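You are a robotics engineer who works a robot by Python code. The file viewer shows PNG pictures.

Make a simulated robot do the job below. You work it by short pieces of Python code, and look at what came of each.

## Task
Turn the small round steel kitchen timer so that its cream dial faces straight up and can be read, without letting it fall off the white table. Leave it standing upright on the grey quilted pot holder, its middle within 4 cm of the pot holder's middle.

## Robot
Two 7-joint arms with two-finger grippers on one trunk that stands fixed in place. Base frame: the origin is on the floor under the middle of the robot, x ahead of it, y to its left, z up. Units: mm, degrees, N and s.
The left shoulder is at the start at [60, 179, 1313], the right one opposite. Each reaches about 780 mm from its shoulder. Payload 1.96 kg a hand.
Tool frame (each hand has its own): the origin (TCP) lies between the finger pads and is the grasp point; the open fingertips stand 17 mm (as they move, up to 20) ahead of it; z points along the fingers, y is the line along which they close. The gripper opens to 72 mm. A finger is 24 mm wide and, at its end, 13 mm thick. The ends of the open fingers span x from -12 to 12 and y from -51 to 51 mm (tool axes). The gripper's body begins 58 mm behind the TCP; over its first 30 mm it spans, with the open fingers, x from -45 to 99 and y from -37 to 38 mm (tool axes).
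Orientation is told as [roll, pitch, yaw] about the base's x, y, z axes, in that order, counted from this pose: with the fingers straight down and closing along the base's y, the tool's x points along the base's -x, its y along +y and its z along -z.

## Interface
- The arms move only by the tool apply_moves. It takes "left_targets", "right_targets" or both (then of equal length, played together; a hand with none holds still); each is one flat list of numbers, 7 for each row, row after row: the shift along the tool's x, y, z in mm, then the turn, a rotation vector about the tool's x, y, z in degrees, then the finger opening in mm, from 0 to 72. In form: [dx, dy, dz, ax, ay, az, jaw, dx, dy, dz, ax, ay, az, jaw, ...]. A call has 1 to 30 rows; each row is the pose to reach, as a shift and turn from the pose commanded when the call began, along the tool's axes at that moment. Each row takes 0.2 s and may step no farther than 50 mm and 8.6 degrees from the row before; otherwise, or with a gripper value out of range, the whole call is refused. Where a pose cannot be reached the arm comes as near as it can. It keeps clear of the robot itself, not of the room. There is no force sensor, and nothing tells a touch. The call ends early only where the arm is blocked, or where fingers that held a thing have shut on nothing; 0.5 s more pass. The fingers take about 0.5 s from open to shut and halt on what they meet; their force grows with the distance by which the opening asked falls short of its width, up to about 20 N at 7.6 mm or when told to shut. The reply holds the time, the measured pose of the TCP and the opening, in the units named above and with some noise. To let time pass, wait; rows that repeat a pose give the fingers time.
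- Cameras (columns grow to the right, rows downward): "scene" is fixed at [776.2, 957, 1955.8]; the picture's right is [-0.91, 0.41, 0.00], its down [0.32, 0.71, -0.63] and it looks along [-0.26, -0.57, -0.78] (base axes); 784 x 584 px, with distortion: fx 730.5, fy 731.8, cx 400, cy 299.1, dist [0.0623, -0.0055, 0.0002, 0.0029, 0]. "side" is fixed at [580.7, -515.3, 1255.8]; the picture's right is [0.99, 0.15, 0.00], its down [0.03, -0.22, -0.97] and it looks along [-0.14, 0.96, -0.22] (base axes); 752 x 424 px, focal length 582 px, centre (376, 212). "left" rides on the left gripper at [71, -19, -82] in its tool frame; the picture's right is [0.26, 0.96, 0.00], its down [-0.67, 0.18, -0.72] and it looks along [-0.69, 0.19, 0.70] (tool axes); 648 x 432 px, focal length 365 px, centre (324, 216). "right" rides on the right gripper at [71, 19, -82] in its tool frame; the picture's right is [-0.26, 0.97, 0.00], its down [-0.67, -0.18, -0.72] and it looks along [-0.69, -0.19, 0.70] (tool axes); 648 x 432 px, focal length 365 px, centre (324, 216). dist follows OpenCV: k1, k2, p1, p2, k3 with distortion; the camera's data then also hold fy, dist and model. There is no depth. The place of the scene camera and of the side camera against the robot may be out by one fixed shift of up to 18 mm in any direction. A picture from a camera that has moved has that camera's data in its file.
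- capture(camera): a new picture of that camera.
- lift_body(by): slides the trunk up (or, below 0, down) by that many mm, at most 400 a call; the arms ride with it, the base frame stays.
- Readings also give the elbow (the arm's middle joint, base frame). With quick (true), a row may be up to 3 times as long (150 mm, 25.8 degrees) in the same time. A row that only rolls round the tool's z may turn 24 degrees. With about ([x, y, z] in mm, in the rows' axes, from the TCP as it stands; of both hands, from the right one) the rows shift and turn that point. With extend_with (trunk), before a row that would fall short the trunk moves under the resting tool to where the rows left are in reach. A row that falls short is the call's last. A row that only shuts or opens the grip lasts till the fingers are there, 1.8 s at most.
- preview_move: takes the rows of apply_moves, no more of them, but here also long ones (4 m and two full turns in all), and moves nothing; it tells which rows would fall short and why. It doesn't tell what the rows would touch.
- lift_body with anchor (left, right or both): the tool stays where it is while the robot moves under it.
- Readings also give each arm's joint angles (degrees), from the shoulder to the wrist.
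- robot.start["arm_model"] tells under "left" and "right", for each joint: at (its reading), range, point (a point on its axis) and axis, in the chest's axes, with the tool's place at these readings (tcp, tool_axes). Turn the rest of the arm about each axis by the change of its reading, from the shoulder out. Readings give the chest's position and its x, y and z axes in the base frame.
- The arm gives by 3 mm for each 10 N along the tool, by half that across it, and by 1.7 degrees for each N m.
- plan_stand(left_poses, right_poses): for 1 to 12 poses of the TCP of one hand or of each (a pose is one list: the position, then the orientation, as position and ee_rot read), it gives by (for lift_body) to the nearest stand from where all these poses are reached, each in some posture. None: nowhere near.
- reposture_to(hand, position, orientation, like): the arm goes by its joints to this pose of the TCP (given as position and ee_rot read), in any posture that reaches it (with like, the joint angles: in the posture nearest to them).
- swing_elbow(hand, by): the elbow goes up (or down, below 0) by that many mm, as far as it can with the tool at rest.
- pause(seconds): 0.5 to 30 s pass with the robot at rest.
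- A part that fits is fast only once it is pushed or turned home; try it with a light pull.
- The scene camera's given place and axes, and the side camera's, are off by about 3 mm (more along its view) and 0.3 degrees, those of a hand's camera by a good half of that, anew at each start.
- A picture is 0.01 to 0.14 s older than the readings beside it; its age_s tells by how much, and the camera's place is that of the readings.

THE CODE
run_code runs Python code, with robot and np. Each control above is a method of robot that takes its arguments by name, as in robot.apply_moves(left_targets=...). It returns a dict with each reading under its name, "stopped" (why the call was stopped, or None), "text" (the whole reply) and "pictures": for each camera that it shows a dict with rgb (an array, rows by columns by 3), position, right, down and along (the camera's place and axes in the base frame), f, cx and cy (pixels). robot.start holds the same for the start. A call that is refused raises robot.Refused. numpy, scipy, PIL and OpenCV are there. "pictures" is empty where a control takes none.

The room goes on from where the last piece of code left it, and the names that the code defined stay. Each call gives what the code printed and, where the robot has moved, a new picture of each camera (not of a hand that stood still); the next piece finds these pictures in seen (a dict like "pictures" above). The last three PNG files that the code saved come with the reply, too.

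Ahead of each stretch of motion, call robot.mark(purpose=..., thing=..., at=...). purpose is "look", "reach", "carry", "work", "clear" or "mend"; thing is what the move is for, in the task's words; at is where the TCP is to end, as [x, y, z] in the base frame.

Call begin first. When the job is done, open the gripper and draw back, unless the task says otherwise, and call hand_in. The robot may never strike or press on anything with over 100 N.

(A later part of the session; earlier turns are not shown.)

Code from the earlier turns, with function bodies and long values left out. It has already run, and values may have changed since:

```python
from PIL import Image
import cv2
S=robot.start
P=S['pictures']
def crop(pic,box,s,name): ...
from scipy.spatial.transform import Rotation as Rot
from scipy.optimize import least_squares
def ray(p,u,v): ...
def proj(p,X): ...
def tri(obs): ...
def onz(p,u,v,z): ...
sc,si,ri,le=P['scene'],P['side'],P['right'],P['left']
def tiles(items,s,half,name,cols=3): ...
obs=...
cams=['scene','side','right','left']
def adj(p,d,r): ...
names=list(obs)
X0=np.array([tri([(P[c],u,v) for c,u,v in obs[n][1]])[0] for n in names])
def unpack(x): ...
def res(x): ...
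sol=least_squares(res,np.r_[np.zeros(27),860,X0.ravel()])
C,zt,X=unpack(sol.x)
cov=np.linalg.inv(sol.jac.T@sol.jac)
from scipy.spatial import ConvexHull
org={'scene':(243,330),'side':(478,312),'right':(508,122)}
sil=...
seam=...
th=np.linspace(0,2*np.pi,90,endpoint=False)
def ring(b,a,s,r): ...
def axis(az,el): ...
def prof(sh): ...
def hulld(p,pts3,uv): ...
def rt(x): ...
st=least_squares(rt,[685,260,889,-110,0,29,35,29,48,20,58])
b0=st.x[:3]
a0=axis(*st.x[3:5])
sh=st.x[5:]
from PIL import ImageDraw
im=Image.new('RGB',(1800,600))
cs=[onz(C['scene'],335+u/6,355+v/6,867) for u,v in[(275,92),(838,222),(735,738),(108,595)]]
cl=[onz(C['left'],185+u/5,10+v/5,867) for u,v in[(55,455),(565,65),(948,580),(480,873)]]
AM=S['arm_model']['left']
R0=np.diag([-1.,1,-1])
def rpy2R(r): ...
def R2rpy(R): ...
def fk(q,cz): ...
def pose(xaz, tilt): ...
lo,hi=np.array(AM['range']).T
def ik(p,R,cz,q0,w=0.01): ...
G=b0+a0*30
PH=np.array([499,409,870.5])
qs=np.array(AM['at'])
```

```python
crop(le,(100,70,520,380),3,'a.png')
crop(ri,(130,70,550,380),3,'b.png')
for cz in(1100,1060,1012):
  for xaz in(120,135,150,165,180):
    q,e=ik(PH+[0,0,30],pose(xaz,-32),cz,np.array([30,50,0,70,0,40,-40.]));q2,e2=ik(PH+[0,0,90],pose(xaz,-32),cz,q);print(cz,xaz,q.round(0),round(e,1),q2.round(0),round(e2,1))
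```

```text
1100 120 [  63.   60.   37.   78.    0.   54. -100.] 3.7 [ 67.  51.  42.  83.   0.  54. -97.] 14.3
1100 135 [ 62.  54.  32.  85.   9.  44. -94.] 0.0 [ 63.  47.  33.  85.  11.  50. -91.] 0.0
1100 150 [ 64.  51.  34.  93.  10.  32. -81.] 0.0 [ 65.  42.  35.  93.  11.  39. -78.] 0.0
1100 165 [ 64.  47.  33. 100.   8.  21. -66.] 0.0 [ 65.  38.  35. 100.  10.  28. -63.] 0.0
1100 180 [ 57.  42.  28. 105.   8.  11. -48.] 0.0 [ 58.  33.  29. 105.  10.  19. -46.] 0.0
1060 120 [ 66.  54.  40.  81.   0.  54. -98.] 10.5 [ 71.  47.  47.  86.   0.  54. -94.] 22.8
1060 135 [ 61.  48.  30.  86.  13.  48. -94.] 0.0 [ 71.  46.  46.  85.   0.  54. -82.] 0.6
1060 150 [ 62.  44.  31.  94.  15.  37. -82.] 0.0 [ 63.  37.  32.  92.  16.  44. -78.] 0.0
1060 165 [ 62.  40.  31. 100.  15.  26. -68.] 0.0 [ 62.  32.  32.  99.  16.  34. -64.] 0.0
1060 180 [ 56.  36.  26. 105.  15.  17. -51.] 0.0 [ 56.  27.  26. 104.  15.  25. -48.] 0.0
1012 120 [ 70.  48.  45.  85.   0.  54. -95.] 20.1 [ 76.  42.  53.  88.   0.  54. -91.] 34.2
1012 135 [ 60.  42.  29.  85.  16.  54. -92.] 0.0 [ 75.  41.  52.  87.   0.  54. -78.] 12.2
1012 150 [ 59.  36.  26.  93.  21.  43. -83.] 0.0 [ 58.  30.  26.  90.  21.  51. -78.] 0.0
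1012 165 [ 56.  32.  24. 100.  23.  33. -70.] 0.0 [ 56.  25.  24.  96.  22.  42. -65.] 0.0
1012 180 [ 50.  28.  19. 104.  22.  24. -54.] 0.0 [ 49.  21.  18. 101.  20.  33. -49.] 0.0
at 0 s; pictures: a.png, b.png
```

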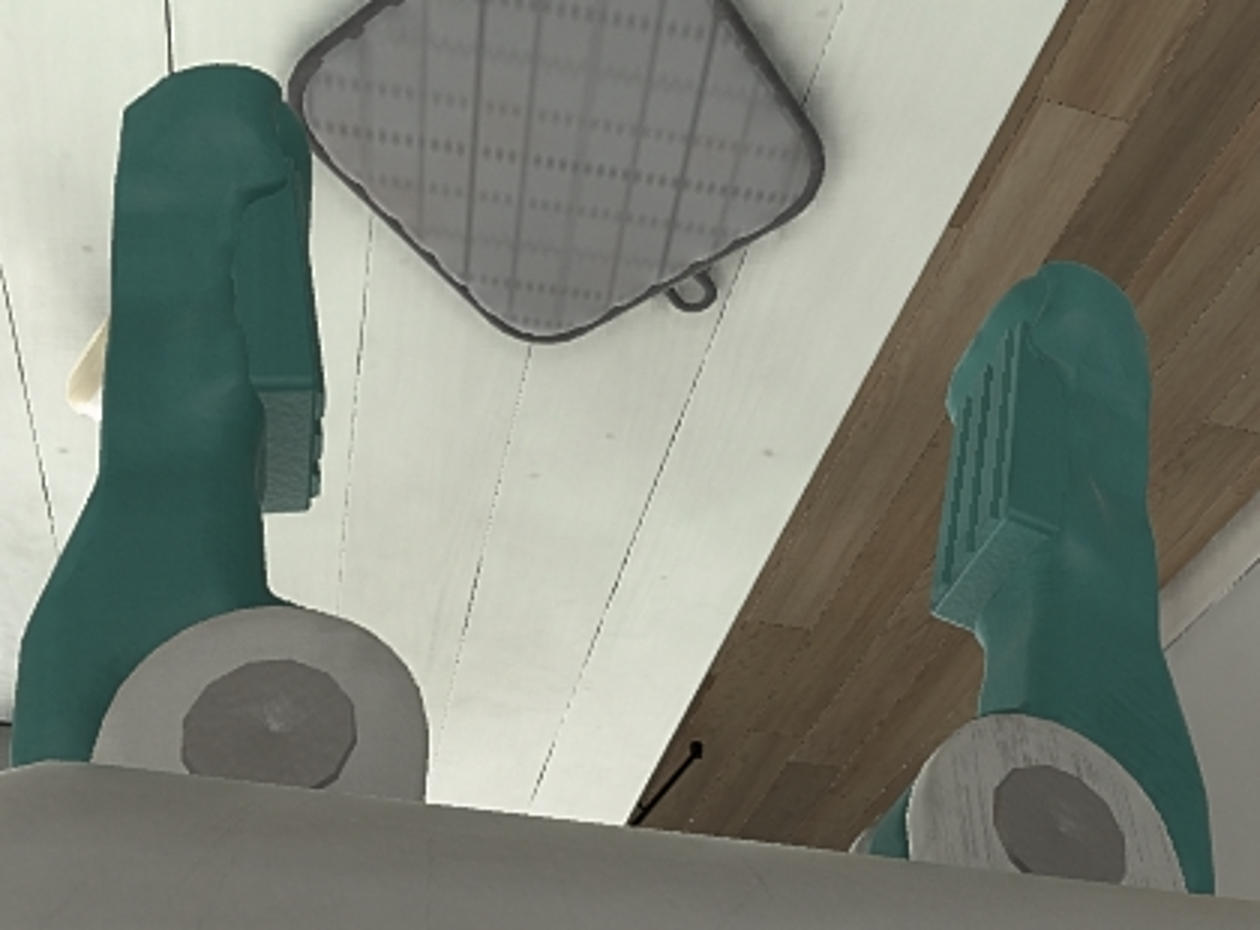

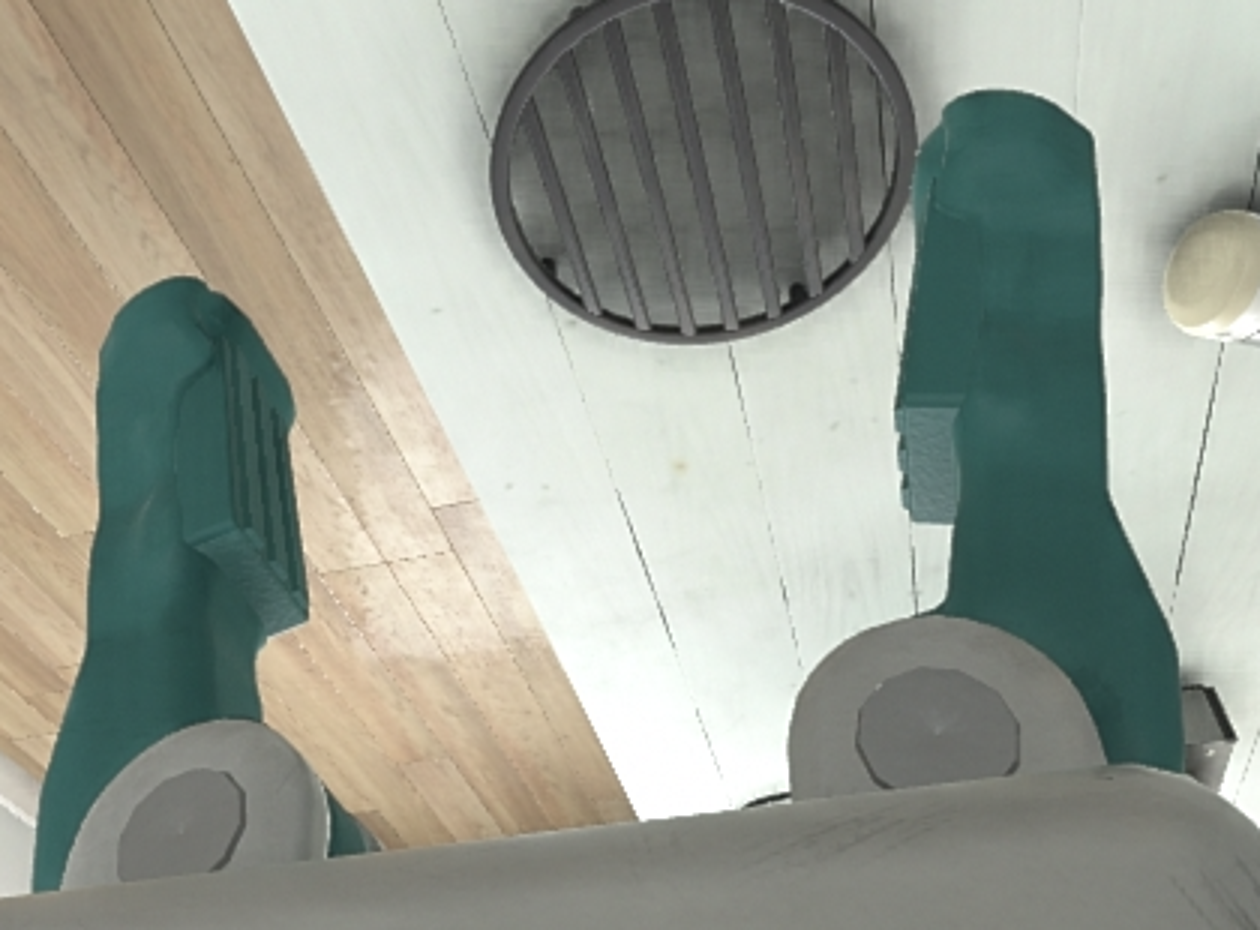

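```python
def intool(p,pos,rpy):
    R=rpy2R(rpy);q=dict(p);q['position']=R.T@(np.array(p['position'])-pos)
    for k in('right','down','along'):q[k]=R.T@np.array(p[k])
    return q
def mirror(p):
    q=dict(p)
    for k in('position','right','down','along'):q[k]=np.array(p[k])*[1,-1,1]
    return q
Lt=intool(le,S['left_position'],S['left_ee_rot']);Lm=mirror(Lt)
f=lambda u,v:(100+u/3,70+v/3)
for n,a,b in[('pad rear +x',(316,383),(1006,516)),('pad rear -x',(311,510),(932,612)),('pad front',(293,160),(1027,325)),('pivot',(270,722),(1060,825)),('tip',(275,85),(1045,268))]:
    print(n,tri([(Lt,*f(*a)),(Lm,*f(*b))]))
```

```text
pad rear +x (array([  3.32, -31.38, -14.16]), [0.1, 0.1])
pad rear -x (array([-12.55, -31.13, -14.47]), [0.1, 0.1])
pad front (array([  4.53, -40.03,  14.66]), [0.0, 0.0])
pivot (array([  5.36, -27.18, -45.69]), [0.0, 0.0])
tip (array([  5.76, -44.38,  25.23]), [0.1, 0.1])
at 0 s; pictures: none, as the robot has not moved
```

```python
up=np.array([0,0,1.])
def grasp(b,a,phi=45,rho=12,s=27,h=8):
    w=np.cross(a,up);w/=np.linalg.norm(w)
    if w[0]>0:w=-w
    n=np.cos(np.radians(rho))*up+np.sin(np.radians(rho))*w;f=np.radians(phi)
    z=-a*np.sin(f)-n*np.cos(f);x=-a*np.cos(f)+n*np.sin(f)
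    return b+a*s+n*h,np.stack([x,np.cross(z,x),z],1)
a0=axis(st.x[3],0)
for cz in(1140,1100,1060,1012):
  for rho in(0,12):
    g,Rg=grasp(b0,a0,rho=rho)
    for nm,p in(('pre',g-70*Rg[:,2]),('g',g),('lift',g+[0,0,60])):
        q,e=ik(p,Rg,cz,np.array([0,60,0,60,-30,40,-80.]));print(cz,rho,nm,q.round(0),round(e,1),fk(q,cz)[2][3].round(0))
  for xaz in(150,170,190):
    q,e=ik(PH+[0,0,27],pose(xaz,-45),cz,np.array([40,50,0,90,0,20,-40.]));print('   place',xaz,q.round(0),round(e,1))
```

```text
1140 0 pre [-17.  66. -10.  58. -44.  53. -78.] 0.0 [ 311.  110. 1222.]
1140 0 g [-11.  78. -11.  44. -43.  51. -82.] 0.0 [ 328.  134. 1164.]
1140 0 lift [-11.  69. -10.  50. -43.  54. -86.] 0.0 [ 321.  135. 1207.]
1140 12 pre [-21.  58. -17.  74. -48.  37. -61.] 0.0 [ 294.   98. 1254.]
1140 12 g [-14.  71. -17.  59. -45.  35. -66.] 0.0 [ 321.  122. 1196.]
1140 12 lift [-13.  62. -14.  64. -45.  38. -71.] 0.0 [ 310.  128. 1237.]
   place 150 [ 80.  69.  49.  93.  -1.  25. -87.] 0.0
   place 170 [ 80.  65.  49. 104. -12.   4. -59.] 0.0
   place 190 [ 62.  52.  31. 111. -10. -16. -29.] 0.0
1100 0 pre [-20.  61. -16.  60. -37.  54. -84.] 0.0 [ 301.  102. 1202.]
1100 0 g [-11.  72. -10.  48. -43.  53. -84.] 0.0 [ 323.  134. 1154.]
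1100 0 lift [-14.  65. -18.  51. -33.  54. -92.] 0.0 [ 313.  124. 1186.]
1100 12 pre [-20.  53. -15.  76. -48.  40. -65.] 0.0 [ 285.  107. 1237.]
1100 12 g [-14.  65. -15.  63. -45.  37. -69.] 0.0 [ 314.  125. 1185.]
1100 12 lift [-12.  57. -12.  65. -45.  41. -75.] 0.0 [ 301.  133. 1220.]
   place 150 [ 80.  63.  50.  95.   3.  28. -86.] 0.0
   place 170 [ 82.  58.  51. 107.  -7.   7. -59.] 0.0
   place 190 [ 65.  45.  35. 114.  -7. -11. -30.] 0.0
1060 0 pre [-27.  60. -31.  60. -21.  54. -94.] 0.0 [ 289.   80. 1172.]
1060 0 g [-12.  66. -12.  50. -39.  54. -88.] 0.0 [ 317.  131. 1138.]
1060 0 lift [ -25.   66.  -44.   51.   -3.   54. -106.] 0.3 [ 303.   91. 1146.]
1060 12 pre [-18.  48. -12.  76. -48.  44. -69.] 0.0 [ 274.  116. 1217.]
1060 12 g [-13.  59. -13.  65. -45.  40. -73.] 0.0 [ 305.  130. 1169.]
1060 12 lift [-11.  53. -10.  65. -44.  45. -79.] 0.0 [ 292.  139. 1198.]
   place 150 [ 81.  56.  51.  97.   8.  31. -86.] 0.0
   place 170 [ 83.  51.  54. 108.  -2.  10. -60.] 0.0
   place 190 [ 68.  39.  39. 115.  -3.  -6. -32.] 0.0
1012 0 pre [ -36.   60.  -51.   61.   -0.   54. -107.] 5.0 [ 273.   55. 1128.]
1012 0 g [ -20.   64.  -32.   51.  -17.   54. -100.] 0.0 [ 307.  106. 1103.]
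1012 0 lift [ -28.   62.  -48.   53.   -0.   54. -111.] 7.2 [ 292.   86. 1121.]
1012 12 pre [-16.  43.  -9.  74. -47.  48. -74.] 0.0 [ 262.  126. 1187.]
1012 12 g [-11.  54. -11.  65. -45.  43. -77.] 0.0 [ 295.  137. 1145.]
1012 12 lift [-10.  48.  -8.  63. -43.  49. -84.] 0.0 [ 282.  145. 1166.]
   place 150 [ 80.  47.  50.  97.  15.  36. -86.] 0.0
   place 170 [ 85.  43.  56. 108.   7.  16. -63.] 0.0
   place 190 [  40.   24.    6.  115.   95.   15. -114.] 0.0
at 0 s; pictures: none, as the robot has not moved
```

```python
from scipy.spatial.transform import Slerp
g,Rg=grasp(b0,a0)
pre=g-65*Rg[:,2]
robot.mark(purpose='reach',thing='small round steel kitchen timer',at=[float(v) for v in g])
r=robot.lift_body(by=-180)
print(r['text'])
def rows(p0,R0_,path):
    out=[]
    for p,R,j in path:
        out+=list(R0_.T@(p-p0))+list(np.degrees(Rot.from_matrix(R0_.T@R).as_rotvec()))+[j]
    return [float(v) for v in out]
def bez(pts,t):
    pts=[np.array(p,float) for p in pts]
    while len(pts)>1: pts=[a*(1-t)+b*t for a,b in zip(pts,pts[1:])]
    return pts[0]
def ease(n):
    v=np.minimum(1,np.minimum(np.arange(1,n+1)/2.5,np.arange(n,0,-1)/2.5));return np.cumsum(v)/v.sum()
def slerp(A,B,t): return A@Rot.from_rotvec(Rot.from_matrix(A.T@B).as_rotvec()*t).as_matrix()
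def steps(p0,R0_,path):
    L=[(p0,R0_,0)]+path
    return max(np.linalg.norm(a[0]-b[0]) for a,b in zip(L,L[1:])),max(np.degrees(Rot.from_matrix(a[1].T@b[1]).magnitude()) for a,b in zip(L,L[1:]))
cp=np.array(r['left_position']);cR=rpy2R(r['left_ee_rot'])
path=[(bez([cp,cp+[130,-70,0],pre+[-40,-10,60],pre],t),slerp(cR,Rg,t),72) for t in ease(18)]
print(steps(cp,cR,path),pre)
print(robot.preview_move(left_targets=rows(cp,cR,path+[(g,Rg,72)]))['text'])
q=np.array(r['left_joint angles'])
for p,R,_ in path:
    q,e=ik(p,R,r['chest position'][2],q);print(p.round(0),q.round(0),round(e,1))
```

```text
time_s: 2.7
left_position: [311.4, 406.9, 1040.2]
left_ee_rot: [0.0, 0.1, 0.0]
left_finger_gap: 72.2
left_joint angles: [38.7, 7.6, -3.8, 120.4, 0.6, 52.0, -42.8]
left_elbow: [113.3, 223.2, 1396.0]
right_position: [339.5, -21.2, 1062.1]
right_ee_rot: [0.0, -0.1, 0.0]
right_finger_gap: 72.1
right_joint angles: [-25.3, 1.7, 4.0, 123.1, -0.2, 55.2, 29.4]
right_elbow: [98.8, -157.6, 1400.9]
trunk travel left (down, up): [-678.0, 312.0]
chest position: [1.2, 1.4, 1132.3]
chest axes: [[1.0, 0.0, -0.0009], [0.0, 1.0, -0.0009], [0.0009, 0.0009, 1.0]]
(np.float64(30.579468897196517), np.float64(7.236514624113993)) [643.58 198.17 943.6 ]
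every row is in reach
[ 321.  402. 1040.] [ 37.   9.  -3. 120.  -1.  51. -42.] 0.0
[ 340.  390. 1040.] [ 34.  10.  -1. 119.  -5.  51. -40.] 0.0
[ 365.  375. 1038.] [ 30.  11.   1. 117.  -9.  50. -38.] 0.0
[ 390.  359. 1036.] [ 26.  14.   3. 115. -14.  50. -35.] 0.0
[ 415.  342. 1033.] [ 22.  17.   4. 112. -19.  50. -33.] 0.0
[ 440.  324. 1030.] [ 18.  20.   5. 109. -24.  50. -32.] 0.0
[ 464.  307. 1025.] [ 14.  23.   6. 105. -28.  51. -31.] 0.0
[ 488.  289. 1020.] [ 10.  27.   6. 101. -33.  52. -31.] 0.0
[ 511.  273. 1014.] [  7.  31.   6.  97. -37.  53. -32.] 0.0
[ 533.  257. 1008.] [  4.  35.   6.  93. -41.  54. -34.] 0.0
[ 554.  242. 1001.] [ -0.  39.   5.  88. -44.  54. -37.] 0.0
[574. 229. 993.] [ -3.  43.   5.  84. -47.  54. -40.] 0.0
[591. 218. 985.] [ -4.  46.   4.  81. -51.  54. -43.] 0.0
[607. 209. 976.] [ -6.  49.   4.  78. -54.  52. -46.] 0.0
[621. 202. 966.] [ -7.  52.   3.  76. -58.  51. -49.] 0.0
[633. 198. 956.] [ -8.  55.   3.  74. -61.  48. -52.] 0.0
[640. 198. 948.] [ -9.  56.   2.  74. -64.  46. -54.] 0.0
[644. 198. 944.] [ -9.  57.   1.  74. -66.  44. -55.] 0.0
at 3 s; pictures: scene, right, left, side
```

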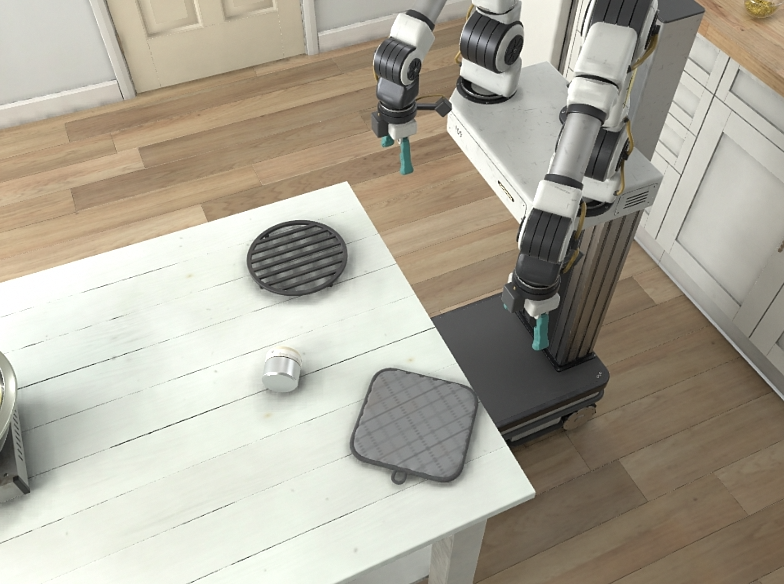

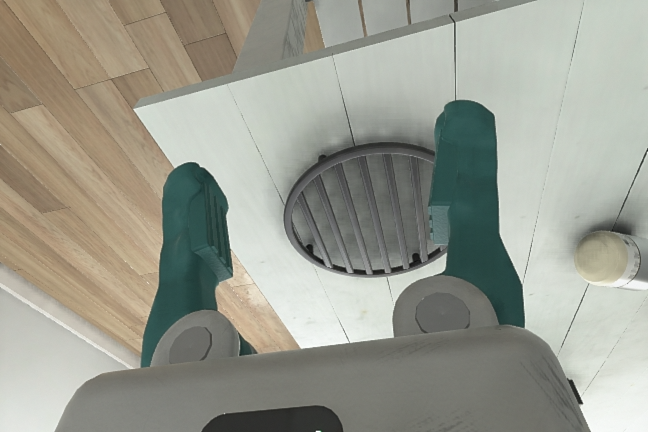

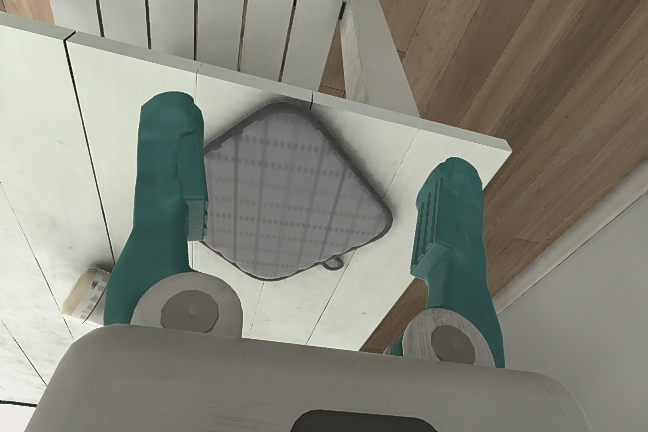

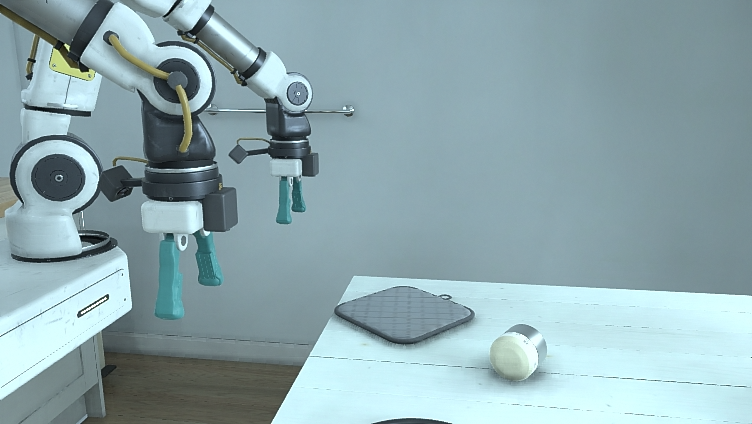

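```python
def box(x,y,z,n=5):
    return np.array(np.meshgrid(np.linspace(*x,n),np.linspace(*y,n),np.linspace(*z,n))).reshape(3,-1).T
F=np.vstack([box((-12,12),(38,51),(3,19)),box((-8,8),(31,45),(-45,-15))]);F=np.vstack([F,F*[1,-1,1]])
BODY=np.vstack([box((-45,25),(-38,38),(-90,-58)),box((65,102),(-38,0),(-110,-73)),box((-45,45),(-45,45),(-230,-90))])
def cyl_d(X,b,a,R=31.2,L=61):
    s=(X-b)@a;rr=np.linalg.norm(X-b-np.outer(s,a),axis=1)
    d=np.stack([rr-R,np.abs(s-L/2)-L/2],1);return np.minimum(d.max(1),0)+np.linalg.norm(np.maximum(d,0),axis=1)
path=[(bez([cp,cp+[130,-70,0],pre+[-50,-25,70],pre],t),slerp(cR,Rg,min(1,t*1.06)),72) for t in ease(18)]
cl=[(round(cyl_d(F@R.T+p,b0,a0).min()),round((np.vstack([F,BODY])@R.T+p)[:,2].min()-zt)) for p,R,_ in path]
print(cl,steps(cp,cR,path))
pv=robot.preview_move(left_targets=rows(cp,cR,path))['text'];print(pv)
if min(c[0] for c in cl)>15 and 'every row' in pv:
    r=robot.apply_moves(left_targets=rows(cp,cR,path));print(r['text'],R2rpy(Rg))
```

```text
[(351, 161), (334, 158), (312, 154), (290, 149), (266, 144), (238, 139), (206, 134), (176, 128), (148, 122), (122, 115), (99, 108), (79, 100), (62, 93), (49, 84), (39, 76), (30, 66), (23, 57), (20, 52)] (np.float64(30.56035069440633), np.float64(7.670705501560843))
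every row is in reach
time_s: 7.4
left_position: [642.1, 197.5, 946.4]
left_ee_rot: [17.0, 43.7, -105.8]
left_finger_gap: 72.2
left_joint angles: [-15.1, 55.9, -8.0, 75.4, -58.0, 40.3, -57.4]
left_elbow: [297.8, 119.9, 1253.7]
right_position: [339.8, -22.9, 1061.9]
right_ee_rot: [0.0, -0.1, 0.0]
right_finger_gap: 72.1
right_joint angles: [-25.4, 1.4, 4.1, 123.4, -0.2, 55.1, 29.5]
right_elbow: [95.9, -157.8, 1401.1]
left joints allow a turn about the tool's z of: [120.0, -150.0]
trunk travel left (down, up): [-678.0, 312.0]
chest position: [1.4, 0.9, 1132.5]
chest axes: [[1.0, 0.0, -0.002], [0.0, 1.0, -0.0001], [0.002, 0.0001, 1.0]] [  16.73   43.76 -105.91]
at 7 s; pictures: scene, left, side
```

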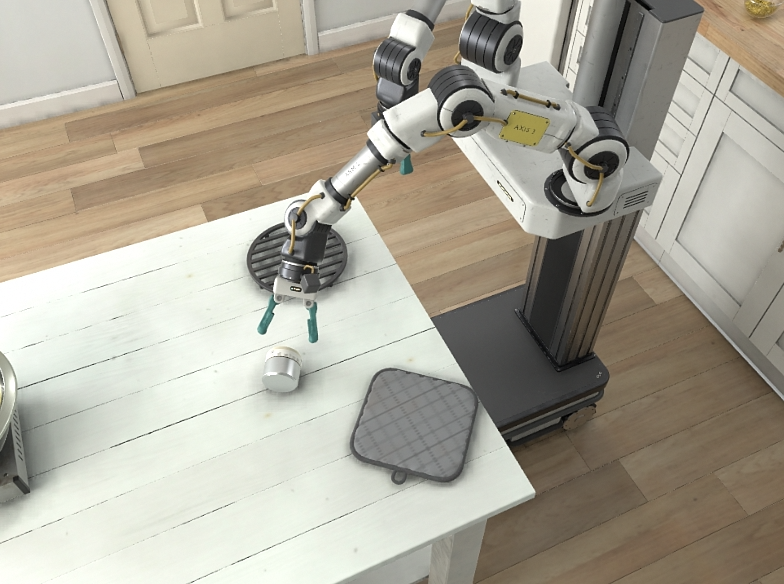

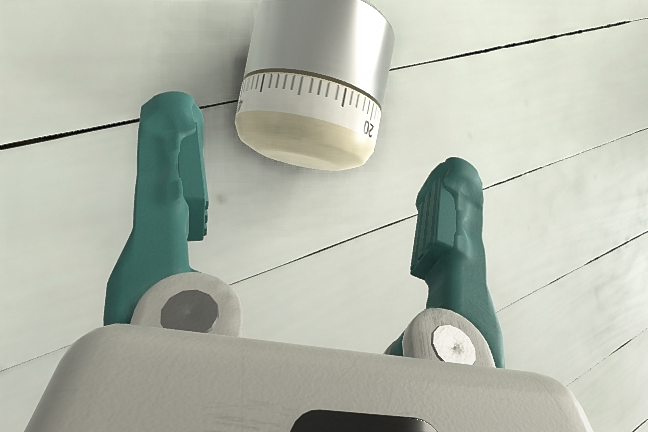

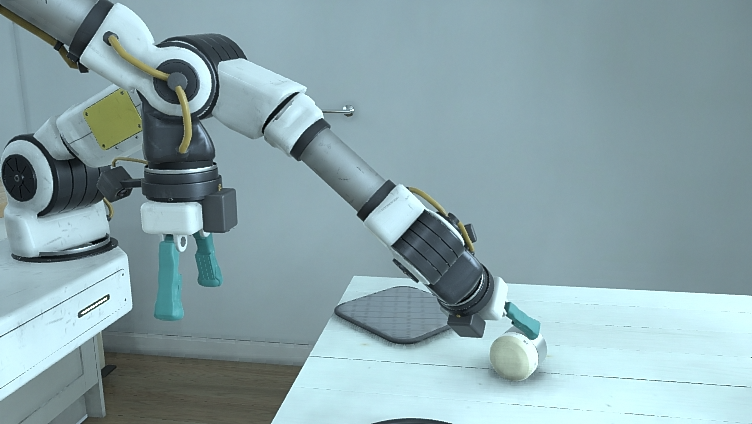

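```python
def avgcap(cam,n=6):
    L=[robot.capture(camera=cam) for _ in range(n)]
    p=dict(L[0]['pictures'][cam])
    p['rgb']=np.mean([l['pictures'][cam]['rgb'] for l in L],0).astype(np.uint8)
    for k in('position','right','down','along'):p[k]=np.mean([l['pictures'][cam][k] for l in L],0)
    return p,L
h1,L=avgcap('left',8)
print(L[0]['text'])
print(np.array([l['pictures']['left']['position'] for l in L]))
if 'left_position' in L[0]: print(np.array([list(l['left_position'])+list(l['left_ee_rot']) for l in L]))
def overlay(p,boxx,s,name,b=None,a=None,pr=None):
    t=Image.fromarray(p['rgb']).crop(boxx);t=t.resize((t.width*s,t.height*s),Image.BICUBIC);d=ImageDraw.Draw(t)
    if b is not None:
        for q in pr: d.line([tuple(z) for z in (proj(p,ring(b,a,*q))-boxx[:2])*s],fill='red')
    t.save(name)
overlay(h1,(210,0,420,210),5,'a.png')
overlay(h1,(210,0,420,210),5,'b.png',b0,a0,prof(sh))
print(proj(h1,X[3]))
```

```text
taken
[[ 602.6  210.3 1046.9]
 [ 602.6  210.3 1046.9]
 [ 602.6  210.3 1046.9]
 [ 602.6  210.3 1046.9]
 [ 602.6  210.3 1046.9]
 [ 602.6  210.3 1046.9]
 [ 602.6  210.3 1046.9]
 [ 602.6  210.3 1046.9]]
[[226.77 206.51]]
at 7 s; pictures: a.png, b.png
```

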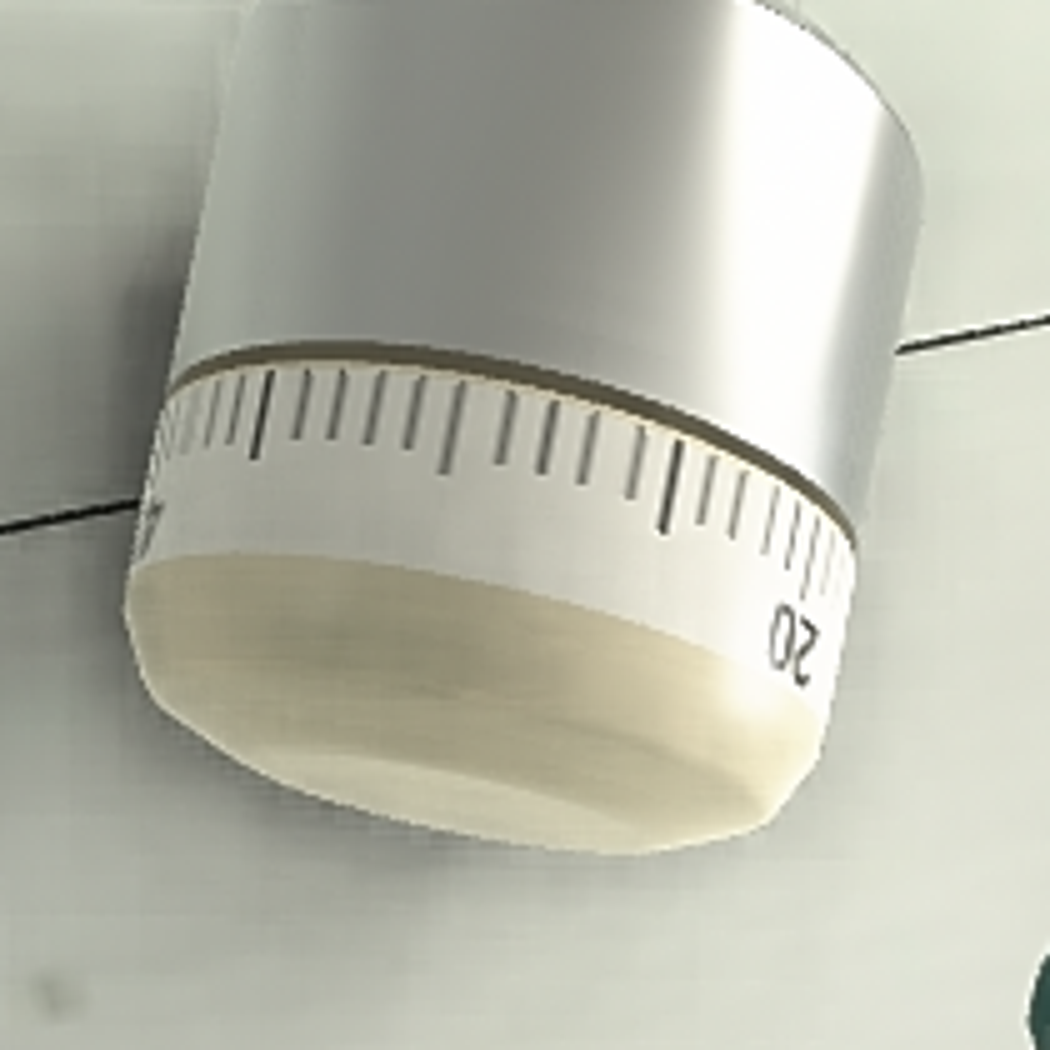

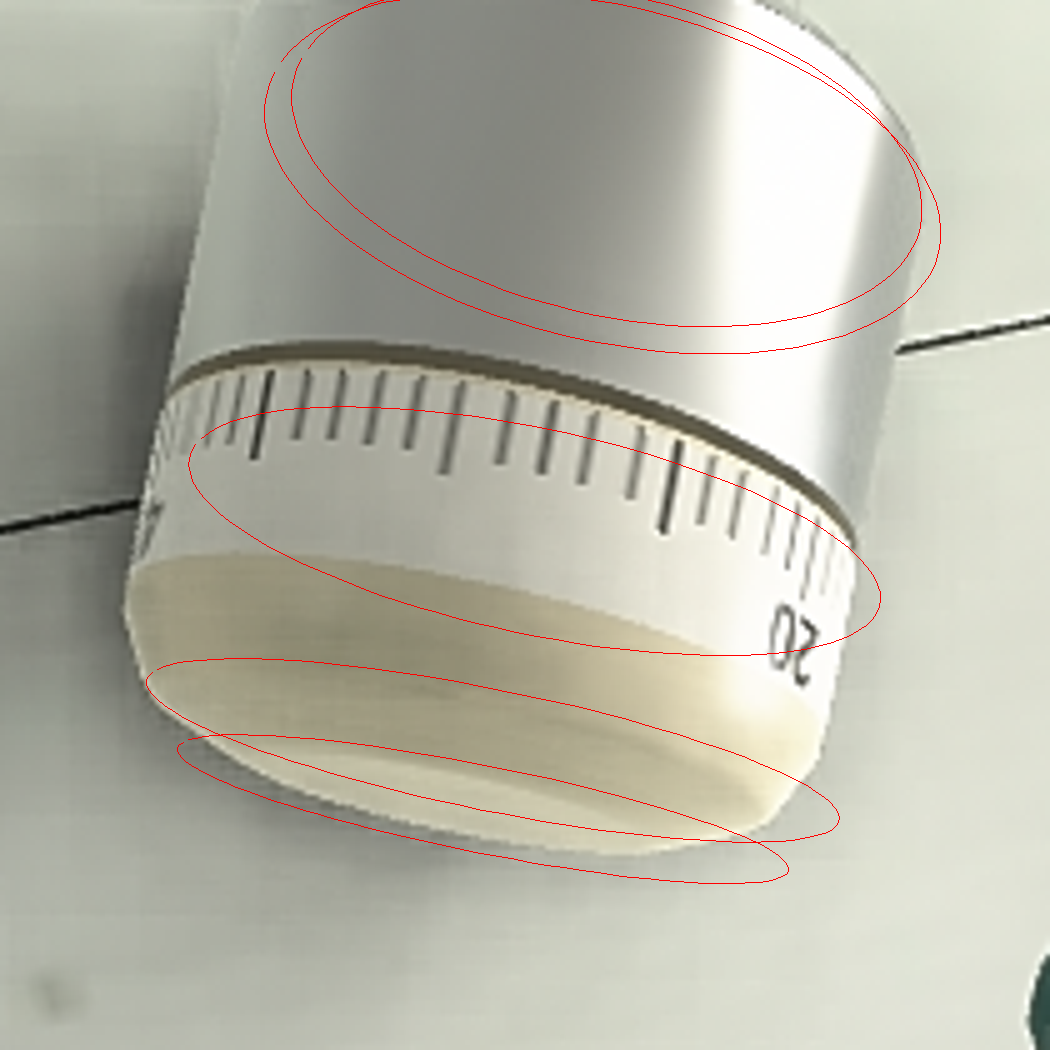

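```python
Rn=rpy2R(r['left_ee_rot']);pn=np.array(r['left_position'])
print(intool(h1,pn,r['left_ee_rot'])['position'],intool(seen['left'],pn,r['left_ee_rot'])['position'],Lt['position'])
hs=np.array([(240,10),(215,150),(190,280),(150,455),(133,550),(124,610),(143,685),(780,812),(820,752),(840,660),(880,430),(905,310),(922,200),(905,135),(860,72),(800,22),(640,855),(540,848),(420,828),(300,792),(210,745),(720,838)])/5+[210,0]
hseam=np.array([(180,385),(230,360),(300,349),(400,354),(500,370),(600,397),(700,437),(780,478),(845,535)])/5+[210,0]
hband=np.array([(140,570),(200,553),(300,554),(400,565),(500,586),(600,613),(700,650),(790,700)])/5+[210,0]
def prof2(sh):
    R,L1,R2,L2,R3,L3,R4,L4=sh
    return [(0,R-2),(2,R),(L1,R),(L2,R2),(L3,R3),(L4,R4)]
nb=len(sol.x)
def rall(y):
    x=y[:nb];C,zt_,X=unpack(x);rr=list(res(x))
    t=y[nb:nb+13];e=y[nb+13:]
    H=adj(h1,e[:3],e[3:]);rr+=list(e[:3]/1.0)+list(e[3:]/.2)
    b=t[:3];a=axis(t[3],t[4]);sh=t[5:];pts=np.vstack([ring(b,a,*q) for q in prof2(sh)])
    for c in org:
        rr+=list(hulld(C[c],pts,np.array(sil[c])/10+org[c])/.7)
        rr+=list(hulld(C[c],ring(b,a,sh[1],sh[0]),np.array(seam[c])/10+org[c])/.7)
    rr+=list(hulld(H,pts,hs))+list(hulld(H,ring(b,a,sh[1],sh[0]),hseam))+list(hulld(H,ring(b,a,sh[3],sh[2]),hband))
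    rr+=list(proj(H,X[3])[0]-[220.5,199])
    rr+=[t[4]/.7,(b[2]-sh[0]-zt_)/.7,(sh[6]-18)/2]
    return np.array(rr)
s2=least_squares(rall,np.r_[sol.x,st.x[:5],31,34,31,48,28,55,18,59,np.zeros(6)])
C,zt,X=unpack(s2.x[:nb]);t=s2.x[nb:nb+13]
print(s2.cost,zt,t,s2.x[nb+13:],X[-3:],s2.x[24:27])
b1=t[:3];a1=axis(t[3],t[4]);sh2=t[5:]
overlay(adj(h1,s2.x[nb+13:nb+16],s2.x[nb+16:]),(210,0,420,210),5,'b.png',b1,a1,prof2(sh2))
print('in tool: centre',Rn.T@(b1+a1*27-pn),'axis',Rn.T@a1)
```

```text
[ 70.56 -18.75 -80.58] [ 70.56 -18.75 -80.58] [ 70.54 -19.06 -80.51]
28.677562128392527 859.4841189406629 [ 686.82  259.92  890.58 -118.14    0.1    30.89   33.92   31.45   49.51
   28.26   57.42   18.5    61.29] [ 0.36 -1.32  0.06 -0.14 -0.05  0.02] [[566.53 489.89 865.38]
 [503.81 466.81 871.24]
 [511.93 374.14 870.4 ]] [ 7.34  1.74 -1.13]
in tool: centre [-5.38 -1.67 74.78] axis [-0.71 -0.01 -0.71]
at 7 s; pictures: b.png
```

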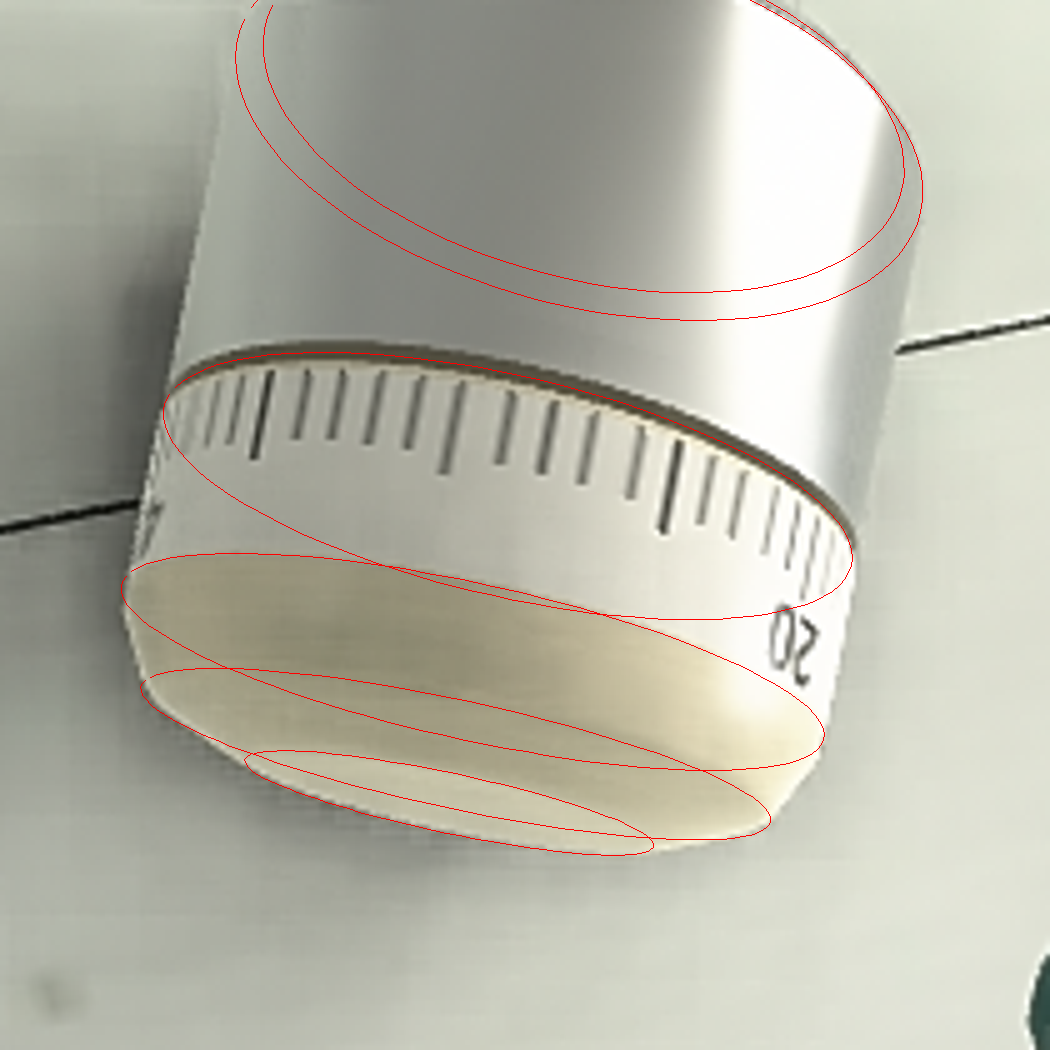

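```python
a1=axis(t[3],0)
g,Rg=grasp(b1,a1,s=27,h=8)
robot.mark(purpose='reach',thing='small round steel kitchen timer',at=[float(v) for v in g])
path=[(bez([pn,g-45*Rg[:,2],g-22*Rg[:,2],g],u),slerp(Rn,Rg,min(1,2*u)),72) for u in (0.18,0.45,0.72,0.9,1.0)]
r=robot.apply_moves(left_targets=rows(pn,Rn,path));print(r['text'],g,R2rpy(Rg))
h2=r['pictures']['left']
overlay(h2,(120,20,520,330),3,'a.png',b1,a1,prof2(sh2))
crop(r['pictures']['scene'],(223,290,343,410),8,'b.png')
crop(r['pictures']['side'],(458,292,578,412),8,'c.png')
```

```text
time_s: 8.9
left_position: [672.4, 234.4, 897.1]
left_ee_rot: [16.8, 43.6, -106.3]
left_finger_gap: 72.2
left_joint angles: [-9.3, 67.9, -7.6, 62.1, -57.4, 37.4, -61.6]
left_elbow: [321.3, 140.0, 1201.5]
right_position: [339.7, -22.8, 1062.0]
right_ee_rot: [0.0, -0.1, 0.0]
right_finger_gap: 72.1
right_joint angles: [-25.4, 1.4, 4.1, 123.4, -0.2, 55.1, 29.6]
right_elbow: [95.9, -157.8, 1401.1]
left joints allow a turn about the tool's z of: [110.0, -230.0]
trunk travel left (down, up): [-678.0, 312.0]
chest position: [1.5, 1.0, 1132.4]
chest axes: [[1.0, 0.0, -0.002], [0.0, 1.0, -0.0002], [0.002, 0.0002, 1.0]] [672.62 236.89 898.4 ] [  16.73   43.76 -106.39]
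Traceback (most recent call last):
  File "code14", line 7, in <module>
    h2=r['pictures']['left']
       ~~~~~~~~~~~~~^^^^^^^^
KeyError: 'left'
at 9 s; pictures: scene, left, side
```

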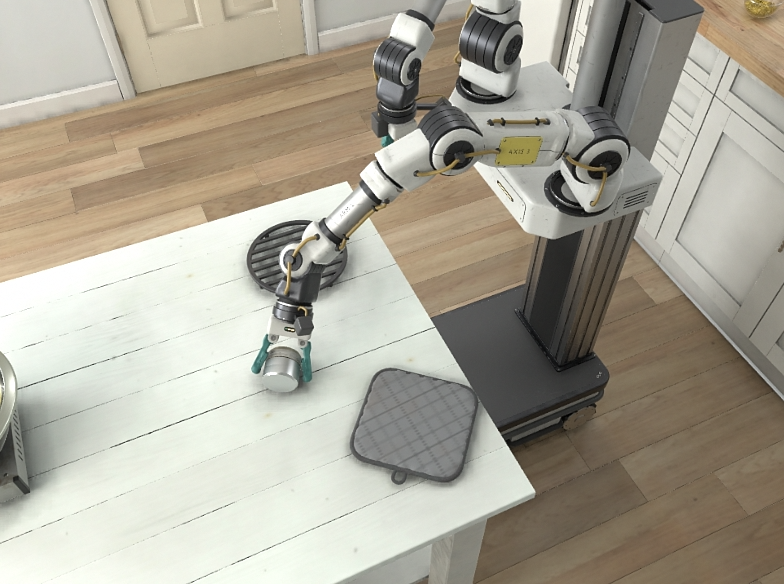

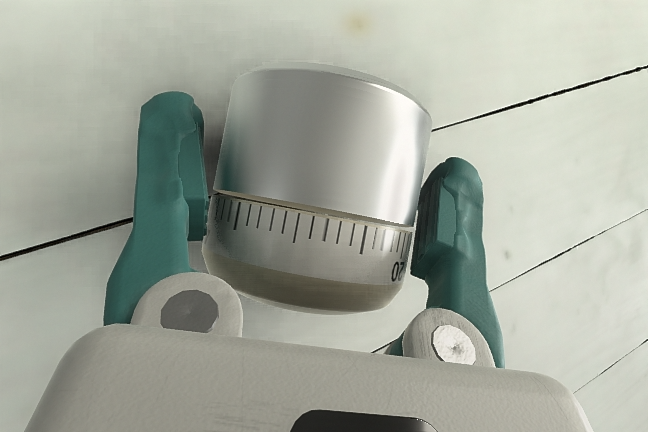

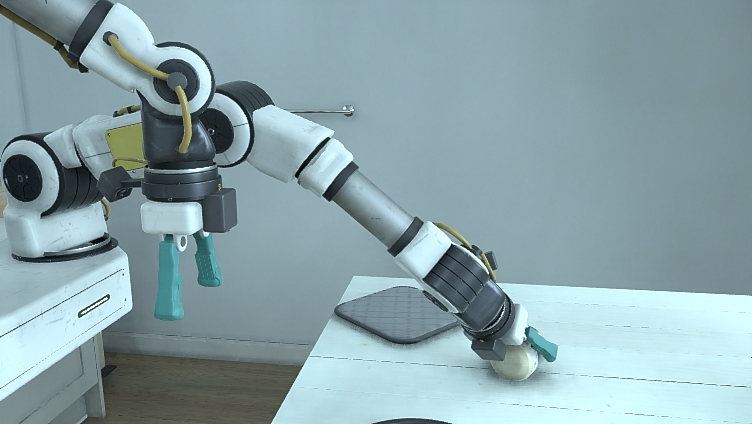

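```python
h2=seen['left']
pn=np.array(r['left_position']);Rn=rpy2R(r['left_ee_rot'])
print(intool(h2,pn,r['left_ee_rot'])['position'])
overlay(h2,(170,40,470,330),4,'a.png',b1,a1,prof2(sh2))
crop(seen['scene'],(223,300,343,420),8,'b.png')
print(Rn.T@(b1+a1*27-pn))
```

```text
[ 73.38 -19.52 -80.32]
[-2.97 -0.7   6.24]
at 9 s; pictures: a.png, b.png
```

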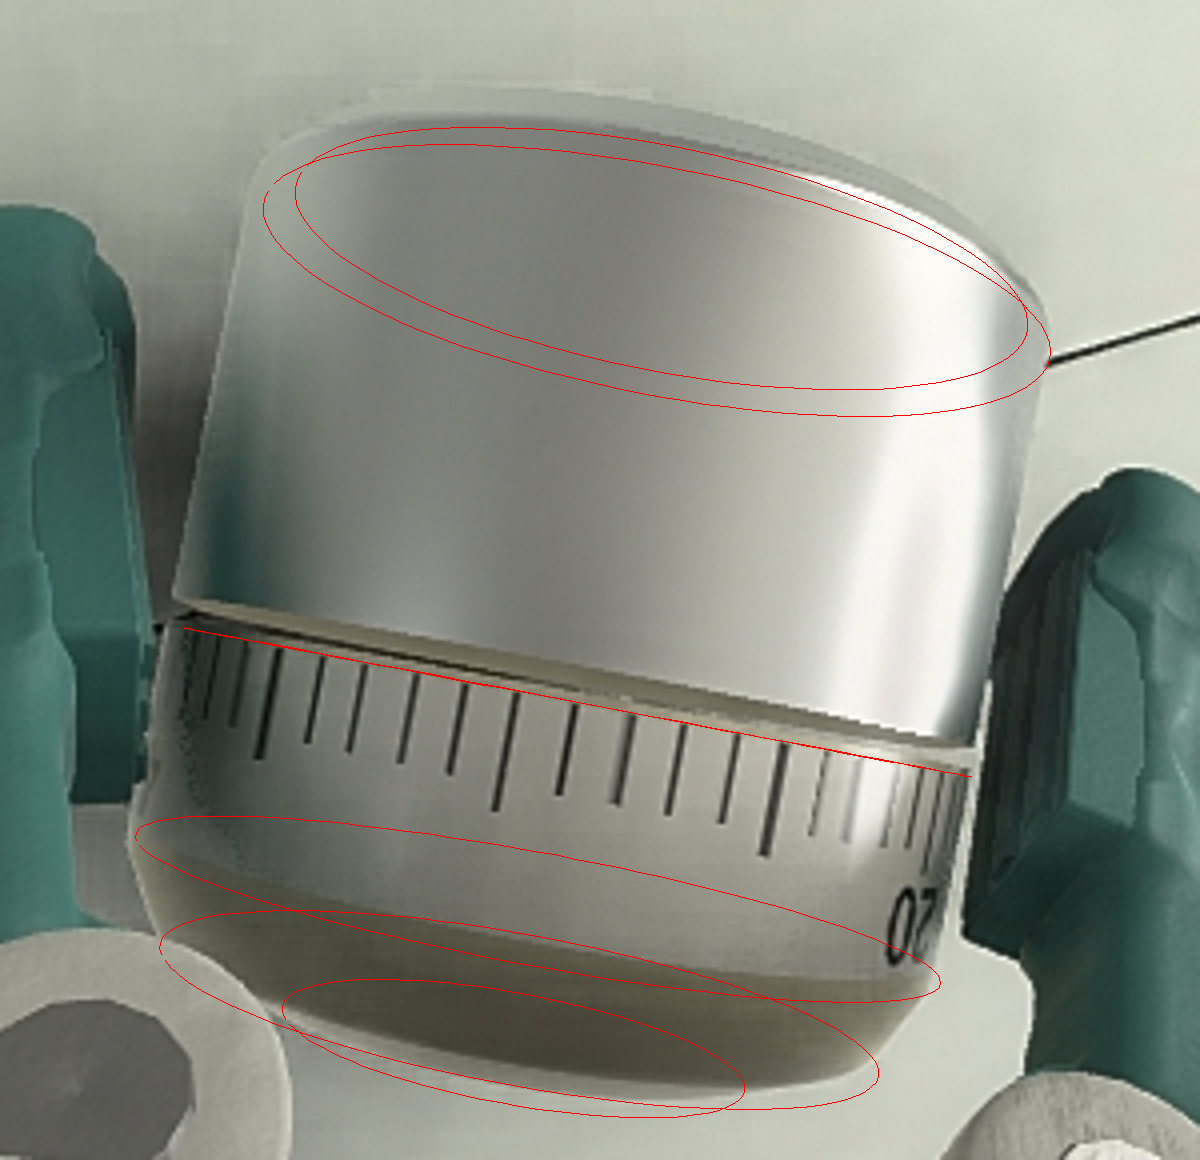

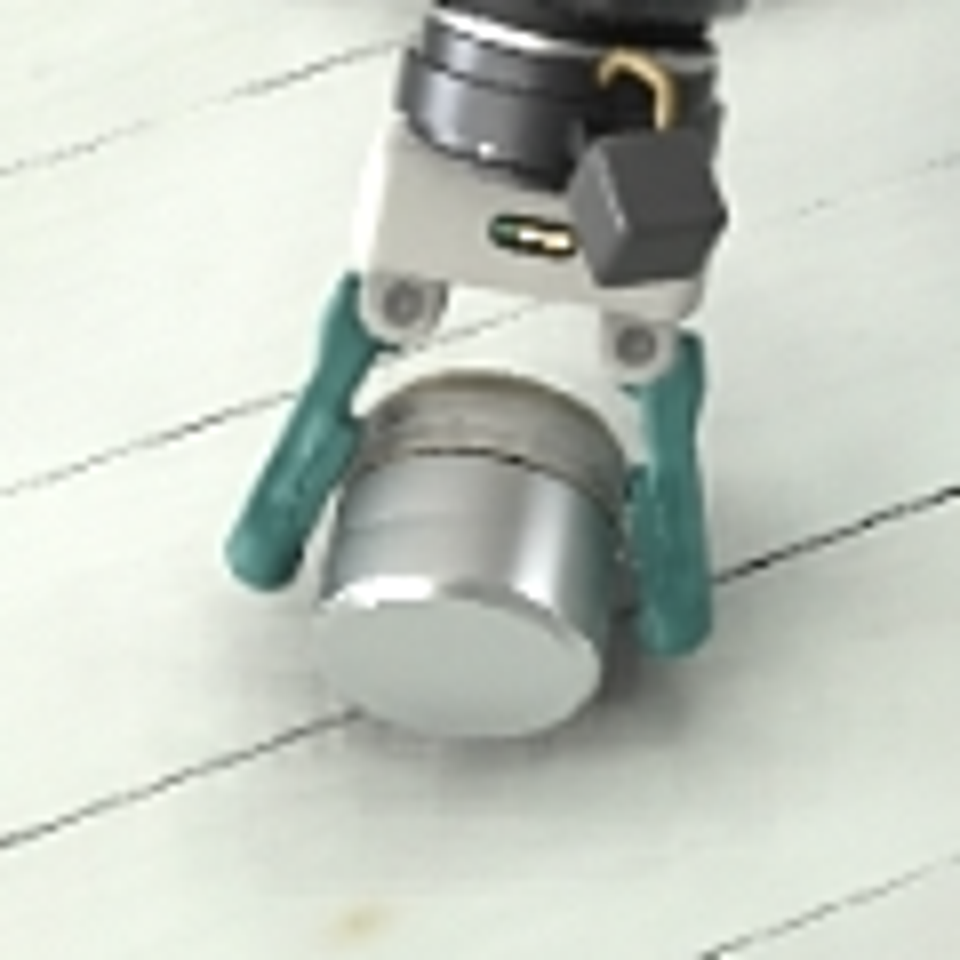

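```python
r=robot.apply_moves(left_targets=[0,0,0,0,0,0,50]);print(r['text'])
h3=robot.capture(camera='left')['pictures']['left']
overlay(h3,(170,40,470,330),4,'a.png')
pg=(pn+np.array(r['left_position'])+g)/3;Rn=rpy2R(r['left_ee_rot'])
PH=np.array([498.5,411,871.])
Rp=pose(150,-45)
btool=Rn.T@(b1-pg)
place=PH-Rp@btool
hover=place+[0,0,25]
print(btool,place)
def carry(n=20):
    return [(bez([pg,pg+[0,0,90],hover+[20,-20,60],hover],u),slerp(Rn,Rp,float(np.clip((u-0.04)/0.93,0,1))),50) for u in ease(n)]
path=carry()
print(steps(pg,Rn,path),robot.preview_move(left_targets=rows(pg,Rn,path+[(place,Rp,50)]))['text'])
TP=(np.vstack([ring(b1,a1,*q) for q in prof2(sh2)])-pg)@Rn
q=np.array(r['left_joint angles'])
for p,R,_ in path:
    q,e=ik(p,R,1132.4,q);print(p.round(0),q.round(0),round(e,1),[round((A@R.T+p)[:,2].min()-zt) for A in(TP,F,BODY)])
```

```text
time_s: 9.7
left_position: [672.1, 234.1, 896.7]
left_ee_rot: [16.7, 43.6, -106.4]
left_finger_gap: 67.0
left_joint angles: [-9.3, 67.9, -7.6, 62.2, -57.3, 37.4, -61.7]
left_elbow: [321.4, 140.1, 1202.7]
right_position: [339.8, -22.8, 1061.9]
right_ee_rot: [0.0, -0.1, 0.0]
right_finger_gap: 72.1
right_joint angles: [-25.4, 1.4, 4.1, 123.4, -0.2, 55.1, 29.6]
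right_elbow: [95.9, -157.8, 1401.1]
left joints allow a turn about the tool's z of: [110.0, -230.0]
trunk travel left (down, up): [-678.0, 312.0]
chest position: [1.5, 1.0, 1132.4]
chest axes: [[1.0, 0.0, -0.0021], [0.0, 1.0, -0.0003], [0.0021, 0.0003, 1.0]]
[15.47 -0.37 25.1 ] [492.79 414.73 899.69]
(np.float64(19.6125030726658), np.float64(6.558238155964681)) every row is in reach
[672. 235. 903.] [ -9.  68.  -7.  62. -57.  38. -63.] 0.0 [5, 12, 45]
[670. 237. 914.] [ -8.  65.  -6.  63. -55.  38. -63.] 0.0 [16, 21, 57]
[666. 241. 926.] [ -5.  62.  -3.  65. -52.  38. -64.] 0.0 [26, 30, 73]
[659. 248. 936.] [ -2.  59.  -1.  68. -48.  37. -64.] 0.0 [35, 39, 87]
[651. 257. 945.] [  2.  55.   2.  71. -44.  35. -64.] 0.0 [42, 46, 100]
[641. 267. 952.] [  6.  52.   4.  75. -41.  34. -64.] 0.0 [48, 52, 112]
[629. 278. 958.] [ 11.  49.   7.  78. -37.  32. -65.] 0.0 [54, 58, 123]
[617. 291. 963.] [ 16.  47.  11.  81. -32.  30. -67.] 0.0 [58, 63, 132]
[604. 304. 966.] [ 22.  45.  14.  85. -28.  29. -69.] 0.0 [61, 67, 140]
[590. 317. 967.] [ 29.  44.  19.  88. -23.  27. -71.] 0.0 [63, 69, 144]
[576. 331. 968.] [ 36.  43.  24.  90. -18.  26. -74.] 0.0 [64, 69, 142]
[562. 345. 967.] [ 44.  43.  28.  92. -14.  26. -77.] 0.0 [64, 68, 135]
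[549. 358. 964.] [ 51.  44.  33.  94. -10.  26. -80.] 0.0 [63, 67, 124]
[536. 371. 961.] [ 58.  46.  37.  95.  -6.  26. -83.] 0.0 [61, 65, 112]
[525. 383. 956.] [ 64.  49.  41.  96.  -3.  26. -85.] 0.0 [58, 63, 100]
[514. 393. 951.] [ 70.  52.  44.  96.   0.  27. -87.] 0.0 [55, 60, 86]
[505. 402. 944.] [ 74.  55.  46.  96.   3.  27. -88.] 0.0 [50, 56, 73]
[498. 409. 936.] [ 78.  59.  48.  96.   5.  28. -89.] 0.0 [45, 52, 59]
[494. 413. 929.] [ 80.  62.  49.  95.   6.  28. -90.] 0.0 [40, 47, 49]
[493. 415. 925.] [ 80.  62.  49.  95.   6.  28. -90.] 0.0 [36, 43, 45]
at 10 s; pictures: scene, left, side, a.png
```

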